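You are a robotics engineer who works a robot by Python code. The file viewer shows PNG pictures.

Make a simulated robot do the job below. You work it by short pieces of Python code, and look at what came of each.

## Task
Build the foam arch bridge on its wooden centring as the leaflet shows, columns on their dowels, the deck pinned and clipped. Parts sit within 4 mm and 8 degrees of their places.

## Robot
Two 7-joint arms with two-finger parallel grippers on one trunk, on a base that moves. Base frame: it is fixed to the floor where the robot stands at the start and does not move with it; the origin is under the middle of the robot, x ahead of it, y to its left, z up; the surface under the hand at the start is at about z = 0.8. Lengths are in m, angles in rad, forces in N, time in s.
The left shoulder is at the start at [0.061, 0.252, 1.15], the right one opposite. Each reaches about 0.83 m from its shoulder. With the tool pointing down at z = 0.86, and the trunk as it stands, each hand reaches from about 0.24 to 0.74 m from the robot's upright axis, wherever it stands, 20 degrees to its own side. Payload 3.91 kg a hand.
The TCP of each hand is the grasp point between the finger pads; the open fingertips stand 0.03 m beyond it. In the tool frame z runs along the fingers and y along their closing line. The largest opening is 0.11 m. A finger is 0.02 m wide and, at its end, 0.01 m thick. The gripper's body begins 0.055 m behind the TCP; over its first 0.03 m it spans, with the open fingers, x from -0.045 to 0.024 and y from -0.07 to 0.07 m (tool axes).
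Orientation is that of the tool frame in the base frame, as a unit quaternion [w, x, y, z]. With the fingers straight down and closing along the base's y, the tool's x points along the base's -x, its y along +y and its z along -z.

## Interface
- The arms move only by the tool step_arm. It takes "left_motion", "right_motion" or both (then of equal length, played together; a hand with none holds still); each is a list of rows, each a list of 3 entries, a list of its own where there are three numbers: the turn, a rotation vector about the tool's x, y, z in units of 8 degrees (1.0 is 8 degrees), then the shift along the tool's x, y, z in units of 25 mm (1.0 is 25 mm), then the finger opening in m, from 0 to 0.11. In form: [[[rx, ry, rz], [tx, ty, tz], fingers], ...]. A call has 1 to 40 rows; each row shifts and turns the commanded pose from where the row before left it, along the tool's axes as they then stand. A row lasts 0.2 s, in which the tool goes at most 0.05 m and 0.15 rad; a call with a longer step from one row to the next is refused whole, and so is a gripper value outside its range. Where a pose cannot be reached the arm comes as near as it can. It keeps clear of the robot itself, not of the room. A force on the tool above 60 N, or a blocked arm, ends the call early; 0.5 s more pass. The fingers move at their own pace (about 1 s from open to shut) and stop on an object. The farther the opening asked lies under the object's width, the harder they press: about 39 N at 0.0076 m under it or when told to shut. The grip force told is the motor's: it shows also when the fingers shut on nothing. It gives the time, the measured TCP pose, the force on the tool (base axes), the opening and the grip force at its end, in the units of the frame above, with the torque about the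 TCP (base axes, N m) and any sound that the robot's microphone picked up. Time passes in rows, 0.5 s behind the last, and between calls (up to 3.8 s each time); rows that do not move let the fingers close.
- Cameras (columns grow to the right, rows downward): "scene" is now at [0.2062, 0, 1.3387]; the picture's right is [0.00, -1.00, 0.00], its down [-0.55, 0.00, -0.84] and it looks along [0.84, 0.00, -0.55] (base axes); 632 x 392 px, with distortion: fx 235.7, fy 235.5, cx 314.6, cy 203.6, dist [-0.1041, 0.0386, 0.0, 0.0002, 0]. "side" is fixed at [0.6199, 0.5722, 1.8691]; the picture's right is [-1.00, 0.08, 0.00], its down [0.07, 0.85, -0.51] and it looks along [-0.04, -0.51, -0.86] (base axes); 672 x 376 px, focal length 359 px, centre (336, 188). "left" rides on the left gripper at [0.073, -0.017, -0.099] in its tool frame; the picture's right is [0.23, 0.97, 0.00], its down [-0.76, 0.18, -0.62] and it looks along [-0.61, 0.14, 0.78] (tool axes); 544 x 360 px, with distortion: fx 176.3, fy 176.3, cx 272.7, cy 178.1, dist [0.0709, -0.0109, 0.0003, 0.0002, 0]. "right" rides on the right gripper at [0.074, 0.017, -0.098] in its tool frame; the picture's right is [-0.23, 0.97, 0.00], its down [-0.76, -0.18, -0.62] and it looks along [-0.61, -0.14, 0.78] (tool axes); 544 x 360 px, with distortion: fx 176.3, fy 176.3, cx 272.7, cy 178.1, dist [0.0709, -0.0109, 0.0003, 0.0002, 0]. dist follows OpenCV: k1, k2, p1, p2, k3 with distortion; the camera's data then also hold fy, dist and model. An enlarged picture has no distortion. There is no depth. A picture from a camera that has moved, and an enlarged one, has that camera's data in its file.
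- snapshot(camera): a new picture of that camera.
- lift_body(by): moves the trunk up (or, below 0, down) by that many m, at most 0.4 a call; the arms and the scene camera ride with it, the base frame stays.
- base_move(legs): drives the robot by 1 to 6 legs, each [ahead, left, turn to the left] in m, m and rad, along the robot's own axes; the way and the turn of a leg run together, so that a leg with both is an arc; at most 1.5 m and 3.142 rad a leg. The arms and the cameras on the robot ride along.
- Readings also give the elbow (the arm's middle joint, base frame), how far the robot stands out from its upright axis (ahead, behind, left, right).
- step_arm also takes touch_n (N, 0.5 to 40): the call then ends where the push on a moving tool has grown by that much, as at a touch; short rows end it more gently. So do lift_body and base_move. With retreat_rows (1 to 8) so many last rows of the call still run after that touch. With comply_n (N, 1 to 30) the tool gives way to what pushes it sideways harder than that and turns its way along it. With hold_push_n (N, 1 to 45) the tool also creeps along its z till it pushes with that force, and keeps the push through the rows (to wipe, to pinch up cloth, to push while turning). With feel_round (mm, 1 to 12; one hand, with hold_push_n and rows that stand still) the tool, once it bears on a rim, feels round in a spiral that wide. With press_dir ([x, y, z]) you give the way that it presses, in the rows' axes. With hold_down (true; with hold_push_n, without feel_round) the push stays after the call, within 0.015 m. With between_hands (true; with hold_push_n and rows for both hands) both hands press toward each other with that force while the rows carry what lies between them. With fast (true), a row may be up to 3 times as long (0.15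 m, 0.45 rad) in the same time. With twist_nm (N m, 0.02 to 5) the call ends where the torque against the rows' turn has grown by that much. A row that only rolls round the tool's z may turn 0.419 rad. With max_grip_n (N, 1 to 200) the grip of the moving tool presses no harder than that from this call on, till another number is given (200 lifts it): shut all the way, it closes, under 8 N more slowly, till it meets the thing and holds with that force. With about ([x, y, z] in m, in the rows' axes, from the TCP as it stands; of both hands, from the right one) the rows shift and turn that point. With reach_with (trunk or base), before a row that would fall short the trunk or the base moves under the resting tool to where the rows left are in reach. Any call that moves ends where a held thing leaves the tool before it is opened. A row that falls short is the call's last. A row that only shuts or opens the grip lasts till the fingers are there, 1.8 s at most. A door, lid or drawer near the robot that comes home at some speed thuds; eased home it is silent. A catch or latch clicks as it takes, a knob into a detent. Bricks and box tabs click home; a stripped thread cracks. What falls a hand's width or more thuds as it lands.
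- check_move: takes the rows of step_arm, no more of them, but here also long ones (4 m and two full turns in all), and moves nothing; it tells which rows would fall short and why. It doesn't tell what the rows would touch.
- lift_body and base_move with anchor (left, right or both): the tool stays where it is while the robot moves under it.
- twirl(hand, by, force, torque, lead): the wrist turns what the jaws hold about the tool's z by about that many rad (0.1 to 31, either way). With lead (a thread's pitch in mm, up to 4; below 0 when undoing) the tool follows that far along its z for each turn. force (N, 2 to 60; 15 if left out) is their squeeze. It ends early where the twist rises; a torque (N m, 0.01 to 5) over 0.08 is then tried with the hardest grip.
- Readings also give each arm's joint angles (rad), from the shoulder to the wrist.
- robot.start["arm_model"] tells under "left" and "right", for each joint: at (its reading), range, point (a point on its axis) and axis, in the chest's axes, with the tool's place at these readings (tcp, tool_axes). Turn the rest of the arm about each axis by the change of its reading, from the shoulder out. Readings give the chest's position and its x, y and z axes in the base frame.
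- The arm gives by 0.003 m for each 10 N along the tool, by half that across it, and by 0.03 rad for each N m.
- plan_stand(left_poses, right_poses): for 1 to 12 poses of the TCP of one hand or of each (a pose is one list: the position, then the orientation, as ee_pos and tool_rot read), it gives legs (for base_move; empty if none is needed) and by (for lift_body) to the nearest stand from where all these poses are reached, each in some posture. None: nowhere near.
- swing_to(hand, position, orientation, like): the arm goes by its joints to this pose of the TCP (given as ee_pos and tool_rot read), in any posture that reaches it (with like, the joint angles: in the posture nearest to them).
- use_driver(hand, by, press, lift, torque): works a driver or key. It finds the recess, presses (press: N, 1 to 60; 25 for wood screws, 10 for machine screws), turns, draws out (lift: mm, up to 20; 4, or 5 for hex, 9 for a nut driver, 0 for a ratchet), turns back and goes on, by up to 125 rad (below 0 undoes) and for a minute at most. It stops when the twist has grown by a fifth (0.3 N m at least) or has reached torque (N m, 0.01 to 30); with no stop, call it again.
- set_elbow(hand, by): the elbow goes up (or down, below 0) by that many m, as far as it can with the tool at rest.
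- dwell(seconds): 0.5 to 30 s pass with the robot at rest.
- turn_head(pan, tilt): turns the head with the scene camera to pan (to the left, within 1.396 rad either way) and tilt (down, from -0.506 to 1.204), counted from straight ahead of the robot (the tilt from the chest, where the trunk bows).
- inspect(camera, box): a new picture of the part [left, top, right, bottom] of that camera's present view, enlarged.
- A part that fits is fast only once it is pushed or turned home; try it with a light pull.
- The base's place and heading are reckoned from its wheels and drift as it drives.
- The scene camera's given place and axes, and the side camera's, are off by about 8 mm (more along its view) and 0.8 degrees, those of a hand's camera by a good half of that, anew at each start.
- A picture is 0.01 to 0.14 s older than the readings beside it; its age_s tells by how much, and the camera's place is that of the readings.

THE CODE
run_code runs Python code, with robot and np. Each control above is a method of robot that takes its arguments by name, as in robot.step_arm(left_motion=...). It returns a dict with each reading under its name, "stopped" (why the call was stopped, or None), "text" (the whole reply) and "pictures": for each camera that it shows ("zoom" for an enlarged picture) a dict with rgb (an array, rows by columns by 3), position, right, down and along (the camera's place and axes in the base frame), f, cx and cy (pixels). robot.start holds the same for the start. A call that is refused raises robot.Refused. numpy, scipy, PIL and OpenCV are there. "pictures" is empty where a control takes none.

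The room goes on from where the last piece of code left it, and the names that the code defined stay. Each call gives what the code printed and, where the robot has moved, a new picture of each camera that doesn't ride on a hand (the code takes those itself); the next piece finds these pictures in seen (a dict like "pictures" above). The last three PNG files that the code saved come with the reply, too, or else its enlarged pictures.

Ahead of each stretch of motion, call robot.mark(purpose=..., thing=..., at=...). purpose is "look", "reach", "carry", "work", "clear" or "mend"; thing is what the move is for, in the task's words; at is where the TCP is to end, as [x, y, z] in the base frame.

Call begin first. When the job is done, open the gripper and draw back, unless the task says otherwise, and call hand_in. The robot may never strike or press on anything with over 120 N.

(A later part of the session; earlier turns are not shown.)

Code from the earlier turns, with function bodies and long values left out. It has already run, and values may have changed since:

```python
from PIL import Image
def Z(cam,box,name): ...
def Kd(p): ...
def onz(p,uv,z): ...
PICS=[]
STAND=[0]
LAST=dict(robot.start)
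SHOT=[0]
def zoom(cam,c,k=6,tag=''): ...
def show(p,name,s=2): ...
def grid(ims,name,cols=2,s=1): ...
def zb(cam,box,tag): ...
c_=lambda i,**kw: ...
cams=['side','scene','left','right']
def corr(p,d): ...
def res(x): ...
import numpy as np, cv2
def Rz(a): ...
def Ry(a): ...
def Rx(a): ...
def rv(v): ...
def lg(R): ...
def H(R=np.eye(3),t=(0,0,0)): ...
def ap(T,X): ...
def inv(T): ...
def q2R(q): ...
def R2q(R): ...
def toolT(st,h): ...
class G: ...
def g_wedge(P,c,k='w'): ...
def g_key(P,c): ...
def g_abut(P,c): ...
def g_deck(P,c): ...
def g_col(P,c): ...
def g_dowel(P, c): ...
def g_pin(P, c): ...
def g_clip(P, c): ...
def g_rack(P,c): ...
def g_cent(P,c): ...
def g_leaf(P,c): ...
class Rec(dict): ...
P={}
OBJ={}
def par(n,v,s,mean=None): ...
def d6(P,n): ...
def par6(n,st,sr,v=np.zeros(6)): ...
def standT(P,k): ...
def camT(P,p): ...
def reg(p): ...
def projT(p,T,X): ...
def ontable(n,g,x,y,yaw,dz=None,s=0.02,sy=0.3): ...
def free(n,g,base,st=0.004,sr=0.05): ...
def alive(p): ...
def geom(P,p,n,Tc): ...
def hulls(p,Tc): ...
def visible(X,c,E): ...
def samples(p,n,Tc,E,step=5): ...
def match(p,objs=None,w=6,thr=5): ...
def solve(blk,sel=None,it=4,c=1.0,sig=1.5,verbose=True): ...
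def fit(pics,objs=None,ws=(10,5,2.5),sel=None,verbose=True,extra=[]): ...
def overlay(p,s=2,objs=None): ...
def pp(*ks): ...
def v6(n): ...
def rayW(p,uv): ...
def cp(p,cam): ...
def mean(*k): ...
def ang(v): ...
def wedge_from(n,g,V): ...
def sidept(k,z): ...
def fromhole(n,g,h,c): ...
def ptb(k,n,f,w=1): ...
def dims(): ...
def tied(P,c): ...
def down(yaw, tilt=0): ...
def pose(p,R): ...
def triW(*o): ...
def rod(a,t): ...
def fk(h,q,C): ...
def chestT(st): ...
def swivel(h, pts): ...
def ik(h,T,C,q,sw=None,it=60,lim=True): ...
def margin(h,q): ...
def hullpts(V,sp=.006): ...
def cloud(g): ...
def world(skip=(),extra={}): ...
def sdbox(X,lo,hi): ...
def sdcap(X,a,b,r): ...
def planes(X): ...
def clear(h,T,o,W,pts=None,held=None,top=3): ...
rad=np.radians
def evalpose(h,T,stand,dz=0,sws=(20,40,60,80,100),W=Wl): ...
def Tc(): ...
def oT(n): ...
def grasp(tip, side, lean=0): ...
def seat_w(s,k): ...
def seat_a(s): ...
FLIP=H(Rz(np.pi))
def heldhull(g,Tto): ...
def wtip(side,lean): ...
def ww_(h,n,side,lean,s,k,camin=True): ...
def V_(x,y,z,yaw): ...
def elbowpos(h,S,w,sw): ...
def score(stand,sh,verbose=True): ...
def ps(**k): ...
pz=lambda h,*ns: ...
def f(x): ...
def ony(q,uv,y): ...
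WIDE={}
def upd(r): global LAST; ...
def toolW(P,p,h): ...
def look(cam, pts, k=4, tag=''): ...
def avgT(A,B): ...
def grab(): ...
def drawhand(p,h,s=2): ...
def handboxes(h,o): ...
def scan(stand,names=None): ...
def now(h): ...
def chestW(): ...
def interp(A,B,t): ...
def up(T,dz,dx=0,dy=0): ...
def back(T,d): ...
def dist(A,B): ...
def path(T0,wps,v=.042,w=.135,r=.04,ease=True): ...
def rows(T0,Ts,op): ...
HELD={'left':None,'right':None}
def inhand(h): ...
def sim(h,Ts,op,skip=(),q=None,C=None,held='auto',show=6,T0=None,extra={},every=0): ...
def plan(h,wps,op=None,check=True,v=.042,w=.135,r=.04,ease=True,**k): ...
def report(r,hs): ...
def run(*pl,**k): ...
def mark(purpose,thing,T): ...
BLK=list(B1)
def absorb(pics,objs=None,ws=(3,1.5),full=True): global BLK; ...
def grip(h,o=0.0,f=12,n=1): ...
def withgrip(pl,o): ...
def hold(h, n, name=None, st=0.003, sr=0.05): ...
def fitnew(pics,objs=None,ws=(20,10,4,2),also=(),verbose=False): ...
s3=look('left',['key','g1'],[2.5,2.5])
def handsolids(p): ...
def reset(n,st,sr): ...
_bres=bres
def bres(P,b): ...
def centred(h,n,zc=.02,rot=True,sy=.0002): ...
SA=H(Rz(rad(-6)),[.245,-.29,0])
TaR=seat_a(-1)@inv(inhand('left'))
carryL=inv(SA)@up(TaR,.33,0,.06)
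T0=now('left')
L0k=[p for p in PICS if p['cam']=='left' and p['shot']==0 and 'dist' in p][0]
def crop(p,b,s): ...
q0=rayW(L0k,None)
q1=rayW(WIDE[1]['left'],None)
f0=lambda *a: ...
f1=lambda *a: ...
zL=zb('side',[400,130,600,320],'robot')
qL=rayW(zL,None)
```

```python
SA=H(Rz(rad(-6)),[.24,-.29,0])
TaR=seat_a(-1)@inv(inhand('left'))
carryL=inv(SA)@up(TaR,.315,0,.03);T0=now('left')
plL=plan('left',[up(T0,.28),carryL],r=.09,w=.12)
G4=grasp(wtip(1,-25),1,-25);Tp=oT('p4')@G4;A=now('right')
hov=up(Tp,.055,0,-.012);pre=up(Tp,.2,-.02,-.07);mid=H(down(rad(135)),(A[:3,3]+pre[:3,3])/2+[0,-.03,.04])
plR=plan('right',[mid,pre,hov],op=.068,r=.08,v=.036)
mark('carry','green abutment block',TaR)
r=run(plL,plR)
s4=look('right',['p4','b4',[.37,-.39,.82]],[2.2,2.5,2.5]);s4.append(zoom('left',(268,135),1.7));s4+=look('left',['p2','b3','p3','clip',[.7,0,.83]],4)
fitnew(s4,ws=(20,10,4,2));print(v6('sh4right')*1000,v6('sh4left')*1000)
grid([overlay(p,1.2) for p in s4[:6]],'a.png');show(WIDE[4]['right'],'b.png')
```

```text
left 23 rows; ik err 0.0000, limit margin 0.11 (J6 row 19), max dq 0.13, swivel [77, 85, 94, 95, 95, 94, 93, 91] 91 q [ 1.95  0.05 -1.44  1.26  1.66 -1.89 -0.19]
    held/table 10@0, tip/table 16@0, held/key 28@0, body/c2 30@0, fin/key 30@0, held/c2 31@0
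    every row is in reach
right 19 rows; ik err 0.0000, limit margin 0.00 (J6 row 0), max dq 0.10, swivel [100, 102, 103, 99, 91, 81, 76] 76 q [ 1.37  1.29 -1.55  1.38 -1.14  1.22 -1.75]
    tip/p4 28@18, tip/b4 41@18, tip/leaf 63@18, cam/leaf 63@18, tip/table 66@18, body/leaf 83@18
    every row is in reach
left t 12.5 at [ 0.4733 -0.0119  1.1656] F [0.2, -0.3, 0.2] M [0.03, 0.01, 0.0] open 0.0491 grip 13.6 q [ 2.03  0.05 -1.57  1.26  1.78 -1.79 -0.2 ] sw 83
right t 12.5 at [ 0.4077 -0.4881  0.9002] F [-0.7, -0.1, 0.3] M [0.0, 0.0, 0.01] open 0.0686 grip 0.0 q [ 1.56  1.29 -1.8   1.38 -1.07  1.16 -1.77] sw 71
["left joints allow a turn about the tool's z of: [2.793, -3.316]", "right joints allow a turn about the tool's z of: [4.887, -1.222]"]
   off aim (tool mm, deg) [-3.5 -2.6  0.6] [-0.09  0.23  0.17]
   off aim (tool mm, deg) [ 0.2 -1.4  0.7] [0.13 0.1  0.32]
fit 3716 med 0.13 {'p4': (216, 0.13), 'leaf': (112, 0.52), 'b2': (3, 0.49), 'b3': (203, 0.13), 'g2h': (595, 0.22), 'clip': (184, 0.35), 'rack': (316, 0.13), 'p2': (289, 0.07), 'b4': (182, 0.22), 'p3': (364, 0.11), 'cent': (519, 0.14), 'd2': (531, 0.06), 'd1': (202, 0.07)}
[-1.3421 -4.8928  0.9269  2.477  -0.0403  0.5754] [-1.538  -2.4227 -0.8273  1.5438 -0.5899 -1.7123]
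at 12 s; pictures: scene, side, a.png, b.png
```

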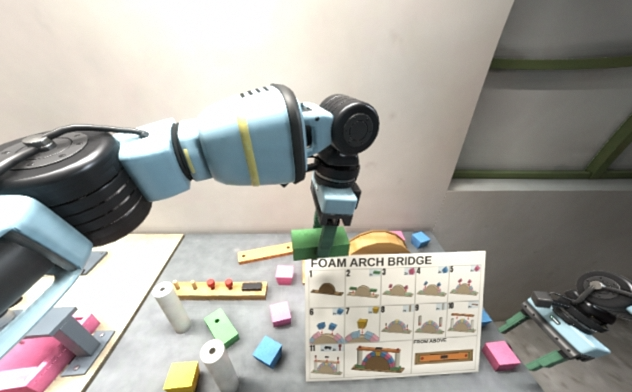

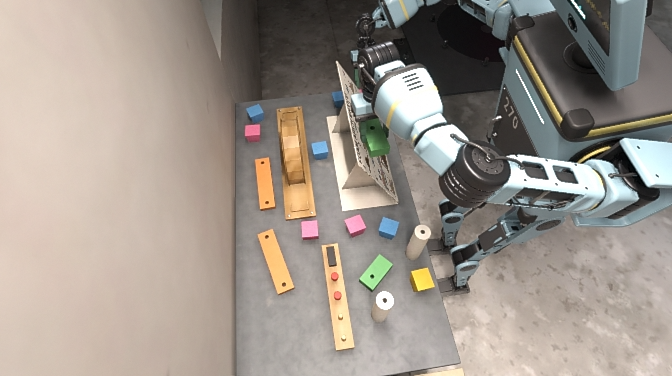

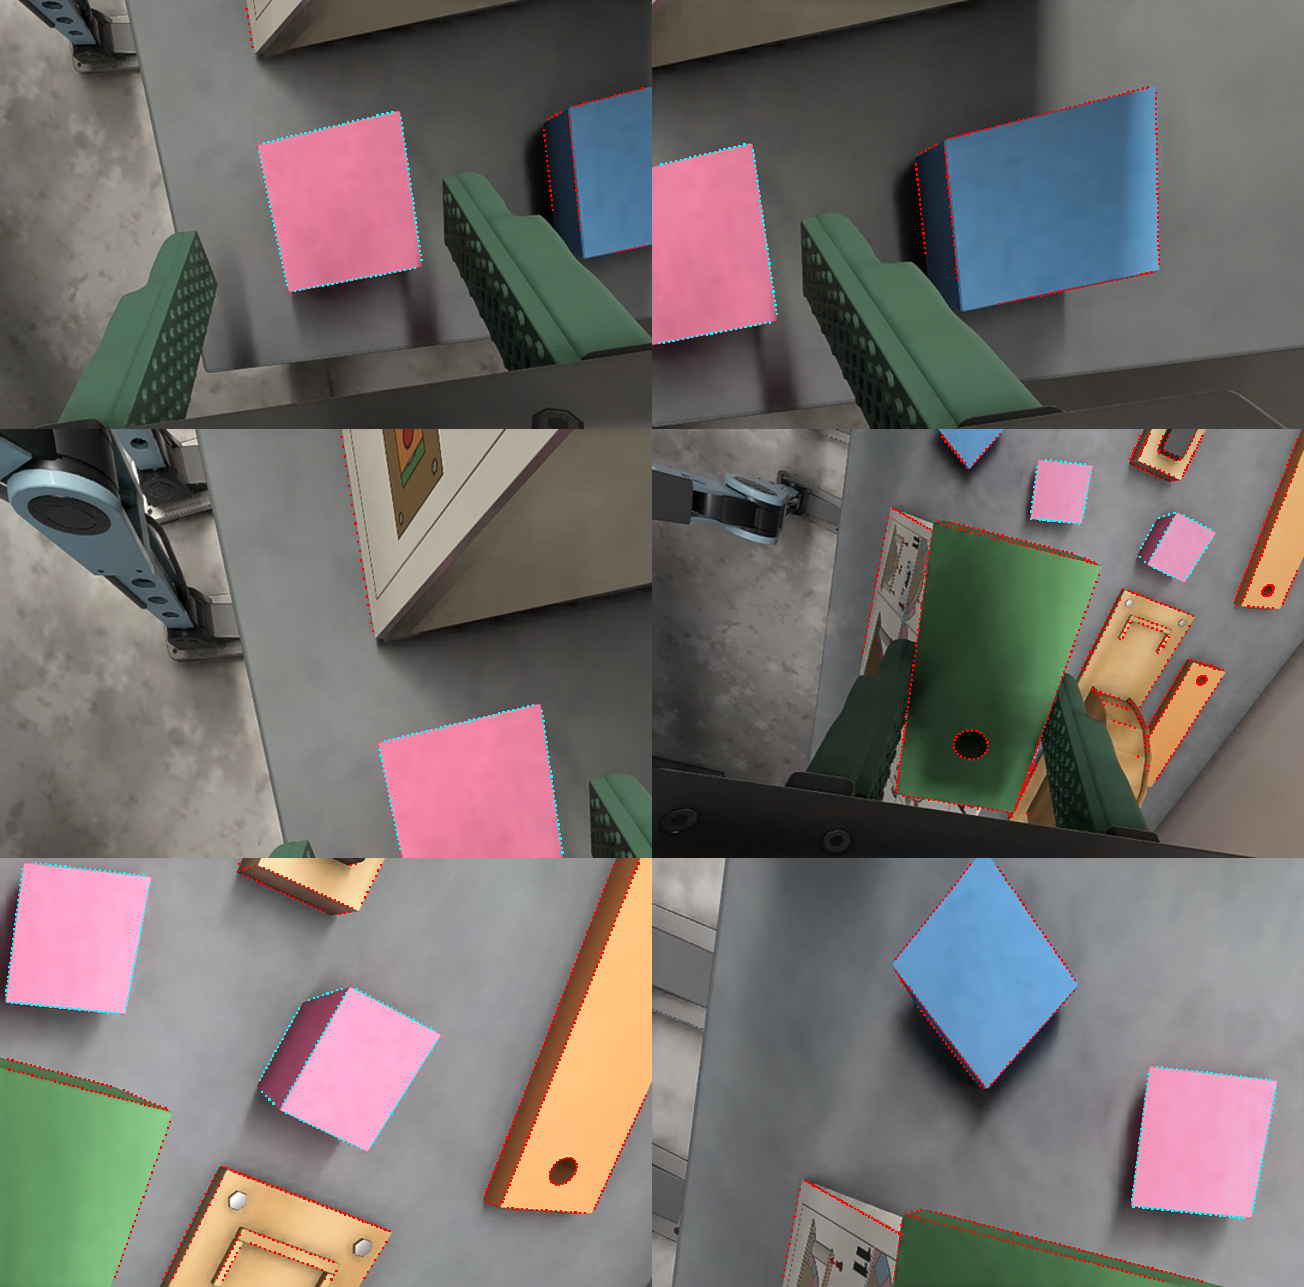

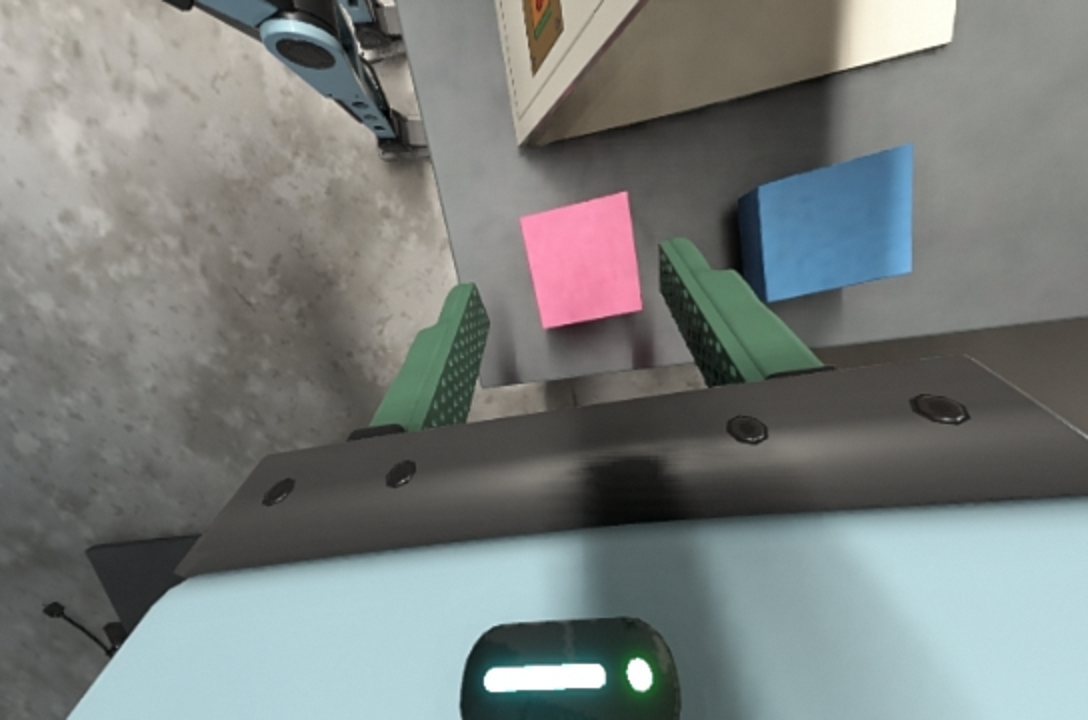

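```python
absorb(s4,ws=(3,2,1.5))
for c in cams:print(c,v6(c))
for s_ in range(5): print(s_,np.round(v6('sh%dleft'%s_)*1000,1),np.round(v6('sh%dright'%s_)*1000,1))
dims();pp('cent.x','cent.y','cent.a')
Tp=oT('p4')@G4;print(Tp[:3,3],now('right')[:3,3])
plR=plan('right',[Tp],v=.022,skip=('p4',))
```

```text
n 34710 par 219 med 0.148 <1px 0.974
n 34640 par 219 med 0.145 <1px 0.975
n 34639 par 219 med 0.145 <1px 0.975
side [-0.0016 -0.0036 -0.0001 -0.001   0.0002  0.0109]
scene [-0.0024 -0.0045  0.0088  0.0092 -0.0005 -0.0198]
left [ 0.0027  0.0006 -0.0004  0.0094 -0.0026 -0.0005]
right [-0.0073  0.0077  0.0047 -0.0069 -0.007  -0.0107]
0 [-0.2 -0.4  0.3  0.2 -0.1  1.1] [-0.8  0.8 -1.1  0.2  1.6 -0.7]
1 [-0.3 -0.2  0.4 -0.   1.2 -0.6] [ 0.3 -0.2  0.4 -1.1 -2.1  0.5]
2 [ 0.4  0.1 -0.2 -1.  -0.3  0.7] [0. 0. 0. 0. 0. 0.]
3 [-0.  -0.1  0.2  0.3  0.1  0.4] [0. 0. 0. 0. 0. 0.]
4 [-0.1  0.  -0.5  0.8 -0.1 -1.5] [ 0.3 -0.9  0.6  1.6  0.4 -0. ]
zt=0.8028(0.0004)  wb=0.0395(0.0001)  wt=0.0534(0.0000)  wh=0.0392(0.0001)  ww=0.0497(0.0000)  kb=0.0373(0.0001)  kt=0.0577(0.0001)  kh=0.0511(0.0001)
al=0.0995(0.0001)  aw=0.0499(0.0000)  ah=0.0294(0.0000)  ax=0.0198(0.0001)  ar=0.0064(0.0000)
dl=0.2040(0.0002)  dw=0.0500(0.0001)  dh=0.0153(0.0001)  dx1=0.0825(0.0001)  dx2=-0.0826(0.0001)  dr1=0.0065(0.0001)  dr2=0.0065(0.0001)
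ch=0.1646(0.0001)  cr=0.0220(0.0000)  chr=0.0062(0.0000)  wr=0.0060(0.0001)  wr2=0.0057(0.0001)  wtop=0.0567(0.0002)  pr=0.0109(0.0001)  pr2=0.0109(0.0000)  pc=0.0004(0.0025)  ph=0.0156(0.0049)  psr=0.0061(0.0001)  ptop=0.0588(0.0025)
ll=0.0593(0.0001)  lw=0.0231(0.0001)  lh=0.0133(0.0001)  rl=0.3001(0.0002)  rw=0.0499(0.0000)  rh=0.0255(0.0001)
Pl=0.4897(0.0003)  Pw=0.0996(0.0001)  Pt=0.0112(0.0001)  Z0=0.0309(0.0001)  R=0.1148(0.0001)  Rl=0.1182(0.0001)  Cw=0.0502(0.0001)  Cw2=0.0595(0.0001)
Ux0=0.1906(0.0003)  Ux1=0.2163(0.0002)  Ux2=0.2218(0.0002)  Uy1=0.0261(0.0001)  Uy2=0.0296(0.0001)  Uh=0.0058(0.0001)  Fw=0.4205(0.0002)  Fd=0.1511(0.0001)  Fh=0.2661(0.0002)
cent.x=0.7064(0.0004)  cent.y=-0.2056(0.0005)  cent.a=1.6232(0.0011)
[ 0.4127 -0.4769  0.8454] [ 0.4068 -0.4876  0.8998]
right 5 rows; ik err 0.0000, limit margin 0.74 (J3 row 4), max dq 0.03, swivel [70, 68, 67, 66, 66] 66 q [ 1.45  1.19 -1.82  1.28 -1.02  1.06 -1.84]
    tip/table 11@4, fin/b4 26@4, tip/b4 31@2, cam/leaf 34@4, body/b4 51@4, tip/leaf 53@4
    every row is in reach
at 12 s; pictures: scene, side
```

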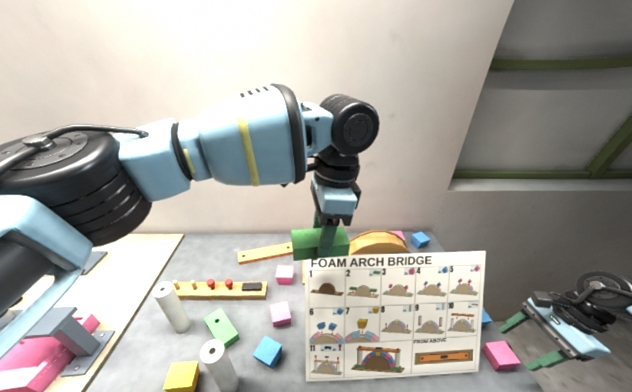

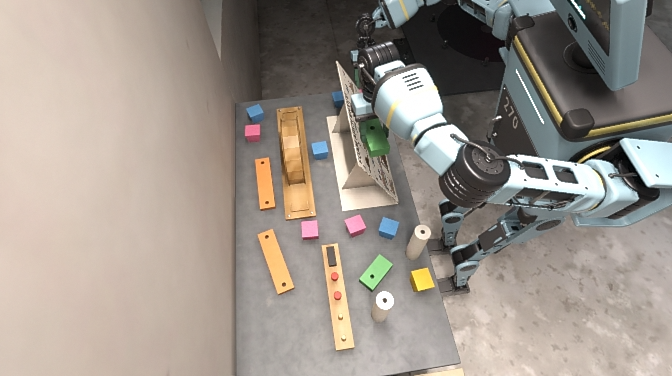

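```python
def planes(X):
    inside=(X[:,0]>.305-.05*X[:,1]-.03)&(X[:,1]>-.56)
    return {'table':np.where(inside,X[:,2]-P['zt'],1),'wall':.91-.05*X[:,1]-X[:,0]}
def heldpic(h,k=1.9,z=.02):
    p=WIDE[SHOT[0]][h];reg(p);u=projT(p,camT(P,p),ap(now(h),[[0,0,z]]))[0];return zoom(h,u,k,'held')
def others(h,maxn=3,skip=(),k=2.5,maxd=.45):
    # enlarged pictures of the nearest parts that this hand's camera sees
    p=WIDE[SHOT[0]][h];reg(p);T=camT(P,p);E=hulls(p,T);c=[]
    for n in alive(p):
        if n in skip or OBJ[n].get('held') or n=='leaf': continue
        s=samples(p,n,T,E,step=3)
        if s is not None and len(s[0])>=12: c.append((len(s[0]),n,np.median(s[2],0)))
    c.sort(key=lambda x:-x[0]);out=[];us=[]
    for _,n,u in c:
        if any(np.all(np.abs(u-v)<np.array([544,360])/k*.3) for v in us): continue
        us.append(u);out.append(zoom(h,u,k,n))
        if len(out)>=maxn: break
    return out
def took(h,n,zc=.02,rot=True,k=1.9,z=.02):
    s=[heldpic(h,k,z)]+others(h,3,skip=(n,))
    bg=[m for m in alive(s[0]) if m!=n and not OBJ[m].get('held')]
    try: fitnew(s,bg,ws=(10,5,2))
    except Exception as e: print('no background',e)
    nm=hold(h,n,st=(.003,.003,.0004),sr=(.004,.004,.02))
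    fitnew(s,also=(nm,),ws=(12,6,3,2));T=inhand(h)
    print('moved by grip',np.round(v6(nm)*1000,1),'centre in tool',np.round(ap(T,[0,0,zc])*1000,1),'shot',np.round(v6('sh%d%s'%(SHOT[0],h))*1000,1))
    grid([overlay(p,1.2) for p in s],'a.png');return s,nm
mark('reach','pink arch wedge',Tp)
r=run(withgrip(plR,0.0),max_grip_n=15)
s5,nm=took('right','p4')
```

```text
right t 15.3 at [ 0.4158 -0.4768  0.846 ] F [0.0, -0.7, 0.2] M [0.03, 0.03, -0.03] open 0.0498 grip 14.9 q [ 1.49  1.19 -1.88  1.28 -0.99  1.04 -1.86] sw 65
["right joints allow a turn about the tool's z of: [5.061, -1.222]"]
   off aim (tool mm, deg) [ 0.2  3.1 -0.6] [-0.15  0.17 -0.29]
fit 247 med 0.16 {'b4': (247, 0.16)}
fit 377 med 0.16 {'b4': (248, 0.15), 'p4h': (129, 0.18)}
moved by grip [-0.1 -1.7 -0.3 -0.1 -0.   3.3] centre in tool [-0.5  0.1 23.4] shot [-1.  -1.6  1.8  1.3 -0.3  0.3]
at 15 s; pictures: scene, side, a.png
```

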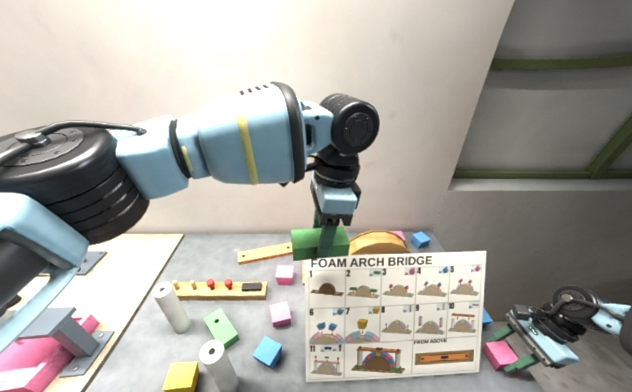

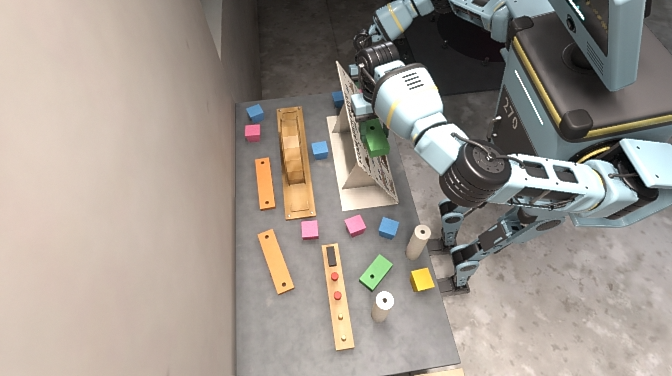

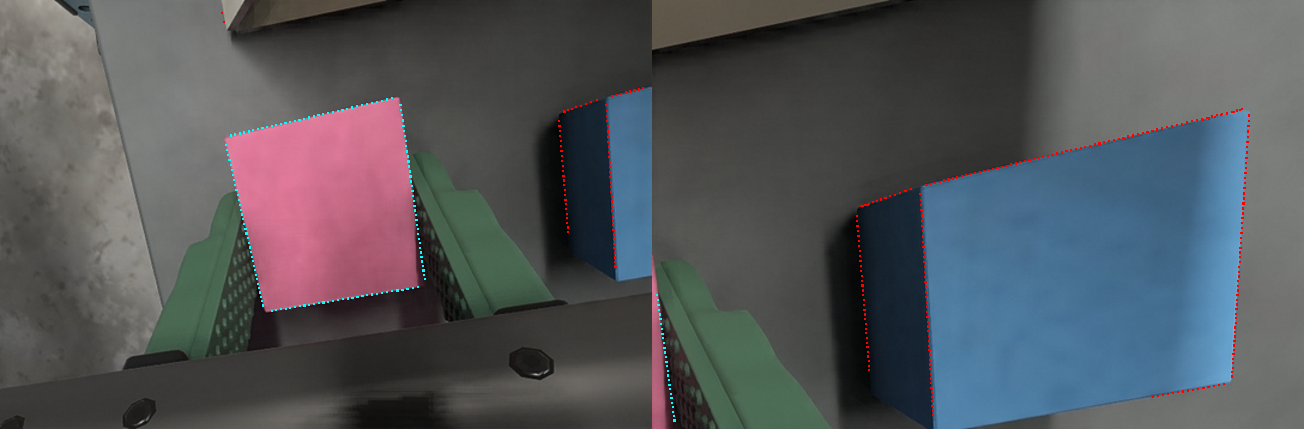

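```python
BLK.append(centred('right','p4h'));absorb(s5,ws=(2,1.5))
def placeT(h,seat,camin):
    # tool pose that puts the held (symmetric) part on the seat, camera toward the arch's middle or away from it
    I=inhand(h);c=[seat@F@inv(I) for F in(np.eye(4),FLIP)]
    d=[(T[:3,0]@seat[:3,0]) for T in c];return c[int(np.argmin(d))] if camin else c[int(np.argmax(d))]
Ts1=placeT('right',seat_w(-1,1),False);print(Ts1)
A=now('right');c=H(SA[:3,:3].T@Ts1[:3,:3],[.46,-.52,1.0]);m=H(down(rad(10),0),[.43,-.56,.98])
plR=plan('right',[up(A,.08,0,-.03),m,c],r=.05,w=.14)
```

```text
n 35019 par 231 med 0.145 <1px 0.975
n 35015 par 231 med 0.145 <1px 0.975
[[ 0.0309 -0.9985 -0.0451  0.7147]
 [-0.5748 -0.0547  0.8165 -0.3559]
 [-0.8177  0.0007 -0.5756  0.8812]
 [ 0.      0.      0.      1.    ]]
right 26 rows; ik err 0.0000, limit margin 0.08 (J6 row 24), max dq 0.17, swivel [66, 74, 77, 76, 73, 69, 68] 68 q [ 1.58  0.92 -1.8   0.42 -0.52  1.92  0.91]
    held/table 10@0, tip/table 19@0, held/leaf 34@0, fin/b4 35@0, tip/b4 38@0, cam/leaf 39@0
    every row is in reach
at 15 s; pictures: scene, side
```

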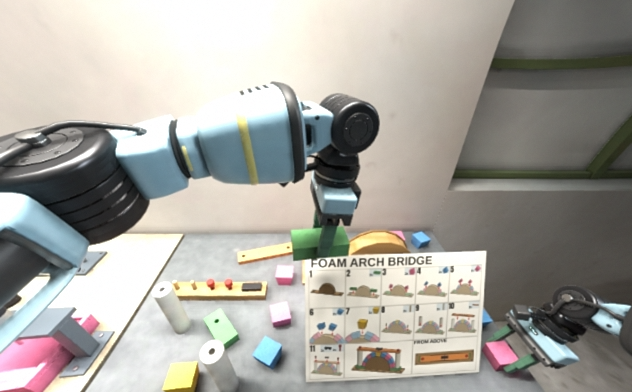

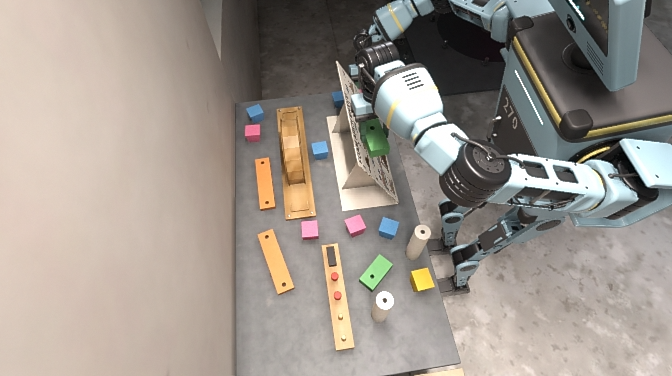

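```python
c=H(down(rad(-20),rad(5)),[.41,-.53,.99])
plR=plan('right',[up(A,.085,0,-.035),c],r=.05,w=.14)
# clearance of both arms along the drive
for t in(0,.25,.5,.75,1):
    B=H(Rz(rad(-6*t)),[.24*t,-.29*t,0]);Wd=world();out=[]
    for h,T,qq in(('left',now('left'),LAST['left_joint angles']),('right',c,None)):
        if qq is None: qq,_=ik(h,c,chestW(),[1.6,1.,-1.8,1.3,-1.,1.3,.4],rad(70))
        F,pts,_=fk(h,qq,B@chestW());out.append(clear(h,B@T,.05,Wd,pts,heldhull(OBJ[HELD[h]]['g'],inhand(h)),top=2))
    print(t,out)
```

```text
right 18 rows; ik err 0.0000, limit margin 0.57 (J6 row 17), max dq 0.17, swivel [66, 72, 75, 77, 79, 80] 80 q [ 1.91  1.34 -1.89  1.57 -1.5   1.44  0.56]
    held/table 9@0, tip/table 19@0, held/leaf 34@0, fin/b4 35@0, tip/b4 38@0, cam/leaf 39@0
    every row is in reach
0 [[(60, 'held', 'leaf'), (66, 'tip1', 'leaf')], [(98, 'body', 'leaf'), (101, 'tip-1', 'leaf')]]
0.25 [[(59, 'held', 'leaf'), (67, 'tip-1', 'leaf')], [(192, 'flange', 'leaf'), (197, 'wrist', 'leaf')]]
0.5 [[(59, 'held', 'leaf'), (74, 'tip-1', 'leaf')], [(265, 'flange', 'leaf'), (267, 'wrist', 'leaf')]]
0.75 [[(175, 'upper', 'leaf'), (181, 'elbow', 'leaf')], [(305, 'cam', 'wall'), (329, 'wrist', 'wall')]]
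1 [[(156, 'body', 'wall'), (159, 'upper', 'leaf')], [(265, 'cam', 'wall'), (288, 'wrist', 'wall')]]
at 15 s; pictures: scene, side
```

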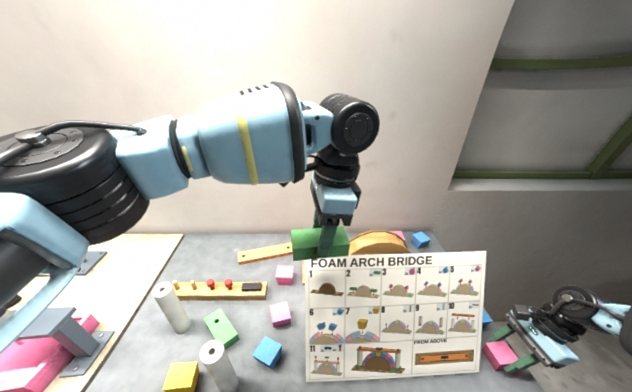

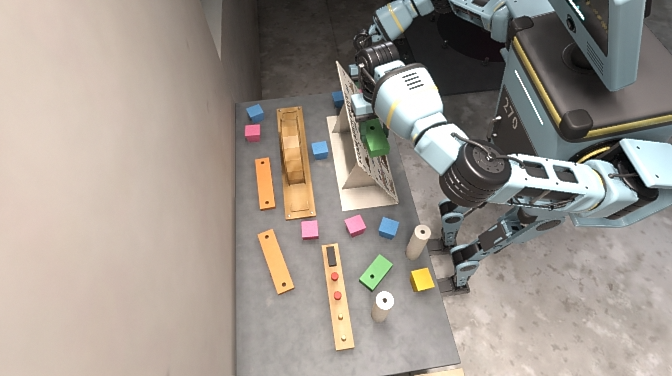

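```python
mark('carry','pink arch wedge',c);r=run(plR)
mark('carry','green abutment block',seat_a(-1)@inv(inhand('left')))
r=robot.base_move(legs=[[.252,-.277,float(rad(-6))]])
STAND[0]=1;par6('st1',(.02,.02,.001),(.001,.001,.03));upd(r);print(r['text'])
show(WIDE[SHOT[0]]['left'],'a.png');show(WIDE[SHOT[0]]['right'],'b.png')
```

```text
right t 19.2 at [ 0.4104 -0.5296  0.9896] F [-0.3, -0.3, -0.1] M [0.0, 0.02, 0.01] open 0.0498 grip 14.6 q [ 1.86  1.35 -1.84  1.57 -1.51  1.45  0.56] sw 81
["right joints allow a turn about the tool's z of: [2.443, -3.491]"]
   off aim (tool mm, deg) [ 0.3 -0.5  0.3] [-0.27  0.01  0.15]
t: 26.3
left_ee_pos: [0.6768, -0.2972, 1.1666]
left_tool_rot: [-0.053, 0.68, 0.73, 0.046]
left_ft_force: [-0.4, -0.4, -0.3]
left_moment: [0.01, -0.01, 0.0]
left_opening: 0.0491
left_grip_force: 13.7
left_joint angles: [2.051, 0.052, -1.59, 1.26, 1.794, -1.782, -0.204]
left_elbow: [0.5684, -0.0347, 1.3236]
right_ee_pos: [0.5665, -0.8098, 0.9903]
right_tool_rot: [-0.007, 0.975, -0.216, -0.043]
right_ft_force: [-0.1, 0.4, 0.1]
right_moment: [-0.03, -0.03, 0.01]
right_opening: 0.0498
right_grip_force: 15.2
right_joint angles: [1.864, 1.347, -1.838, 1.567, -1.511, 1.45, 0.559]
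right_elbow: [0.2797, -0.8272, 1.2386]
trunk travel left (down, up): [-0.492, 0.022]
robot x, y, heading: [0.2074, -0.2436, -0.087]
stands out: [0.536, 0.28, 0.314, 0.63]
chest position: [0.2079, -0.2454, 1.2433]
chest axes: [[0.9724, -0.0837, -0.2179], [0.0858, 0.9963, 0.0], [0.2171, -0.0187, 0.976]]
head pan, tilt: [0.0, 0.578]
stops so far: 1
stopped in leg 1: the robot was blocked (the scanner: something stands in the base's way); the commanded pose is now the measured one
at 26 s; pictures: scene, side, a.png, b.png
```

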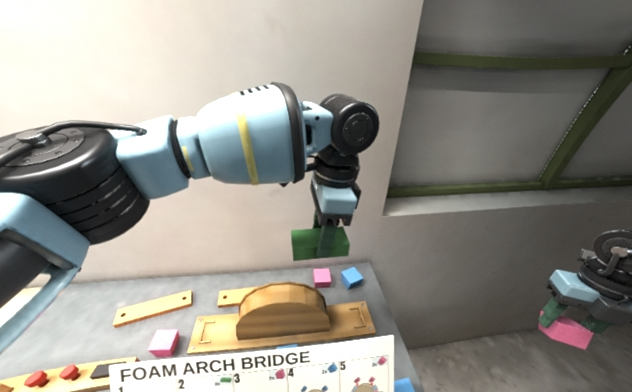

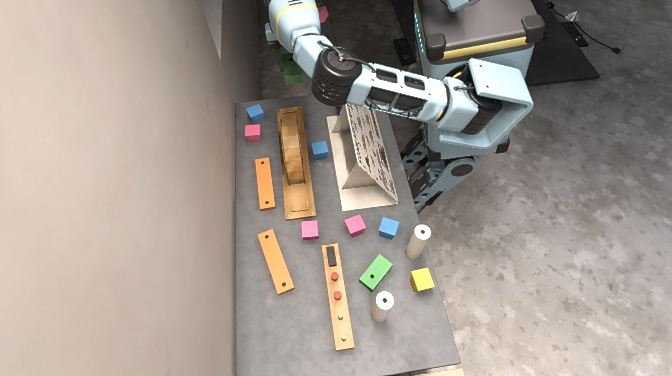

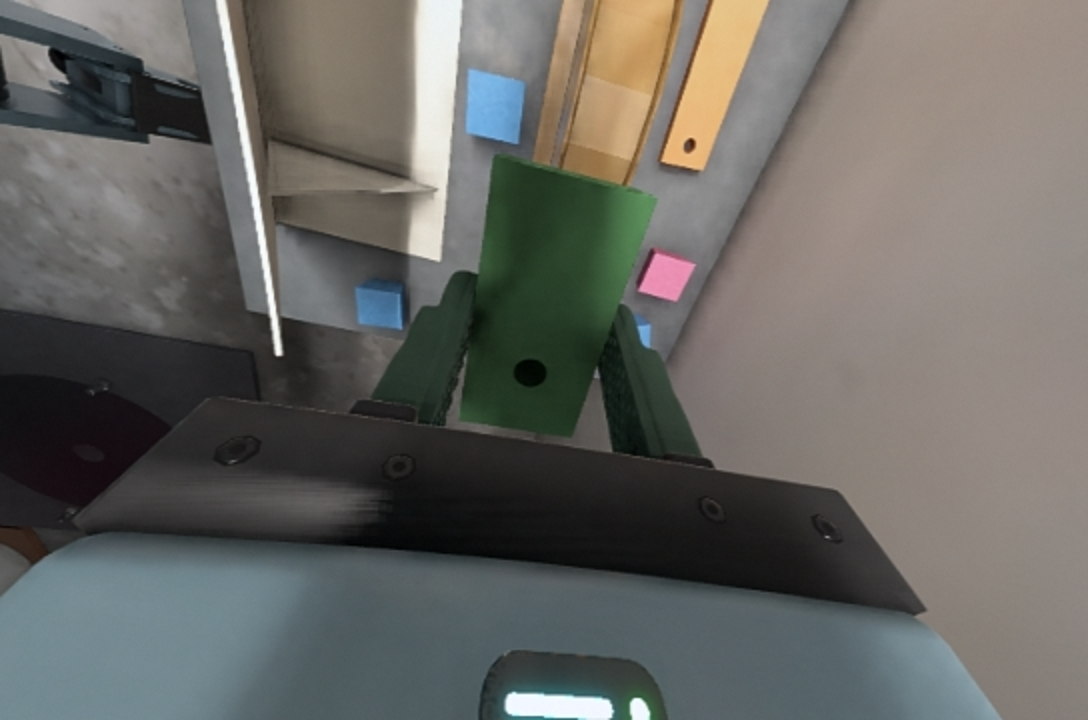

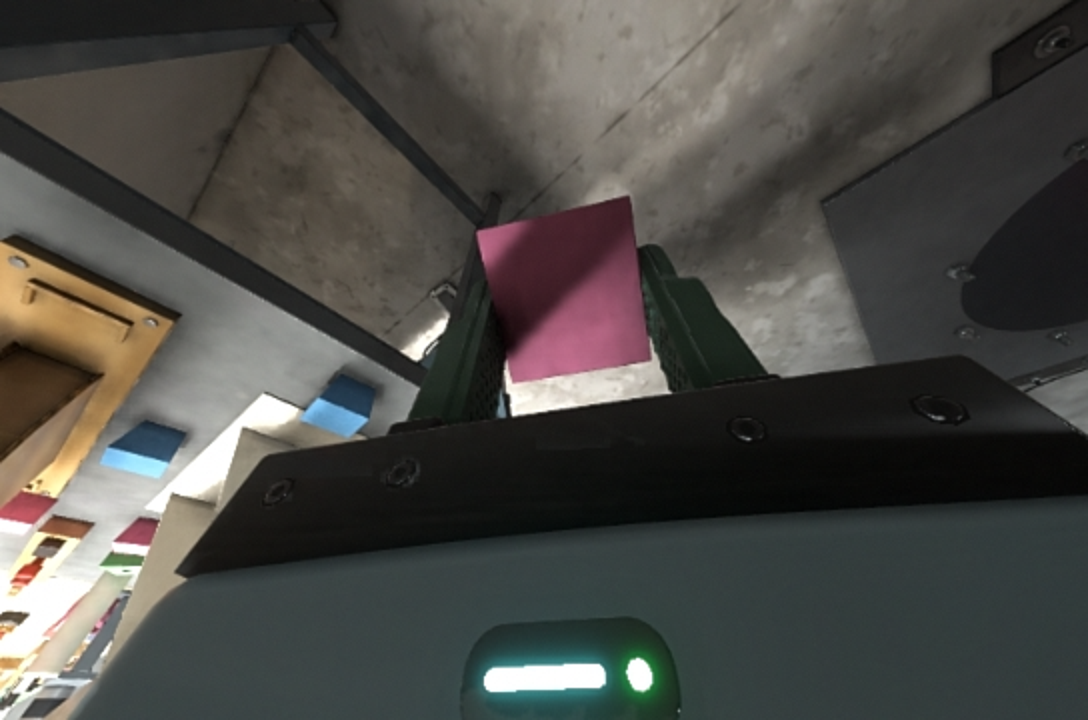

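```python
s7=look('scene',[[.71,-.39,.82],[.70,-.2,.9],[.69,-.02,.82],'p1','d2','p2'],4)+look('left',['b2','b4','p1','d1',[.7,-.2,.95]],3.5)+look('right',[[.71,-.40,.82],'b4','b2'],3.5)
bg=[n for n in OBJ if not OBJ[n].get('held')]
fit(s7,bg,ws=(30,15,8,4,2),sel=lambda k:k.startswith(('st1','sh7')));print(v6('st1'),[np.round(v6('sh7'+c)*1000,1) for c in('left','right','scene')])
grid([overlay(p,1) for p in s7[:4]+s7[6:8]+s7[-3:-1]],'a.png')
def baseW():
    x,y,a=LAST['robot x, y, heading'];T=standT(P,STAND[0])@H(Rz(a),[x,y,0]);return T
print(baseW()[:3,3],np.degrees(np.arctan2(baseW()[1,0],baseW()[0,0])))
```

```text
n 7444 par 24 med 1.343 <1px 0.423
n 7428 par 24 med 0.63 <1px 0.603
n 7424 par 24 med 0.262 <1px 0.791
n 7385 par 24 med 0.253 <1px 0.856
n 7188 par 24 med 0.237 <1px 0.901
[ 0.0012  0.0025 -0.0003 -0.0007 -0.0002 -0.0004] [array([-0.6,  0.6, -0.6,  2. , -0.6,  1. ]), array([-0.2, -0.5,  0.1, -0.7,  0. , -0.7]), array([-0.1,  2.3, -0.7,  4. , -0.2, -0. ])]
[ 0.2085 -0.2412 -0.0001] -5.009888032589799
at 26 s; pictures: a.png
```

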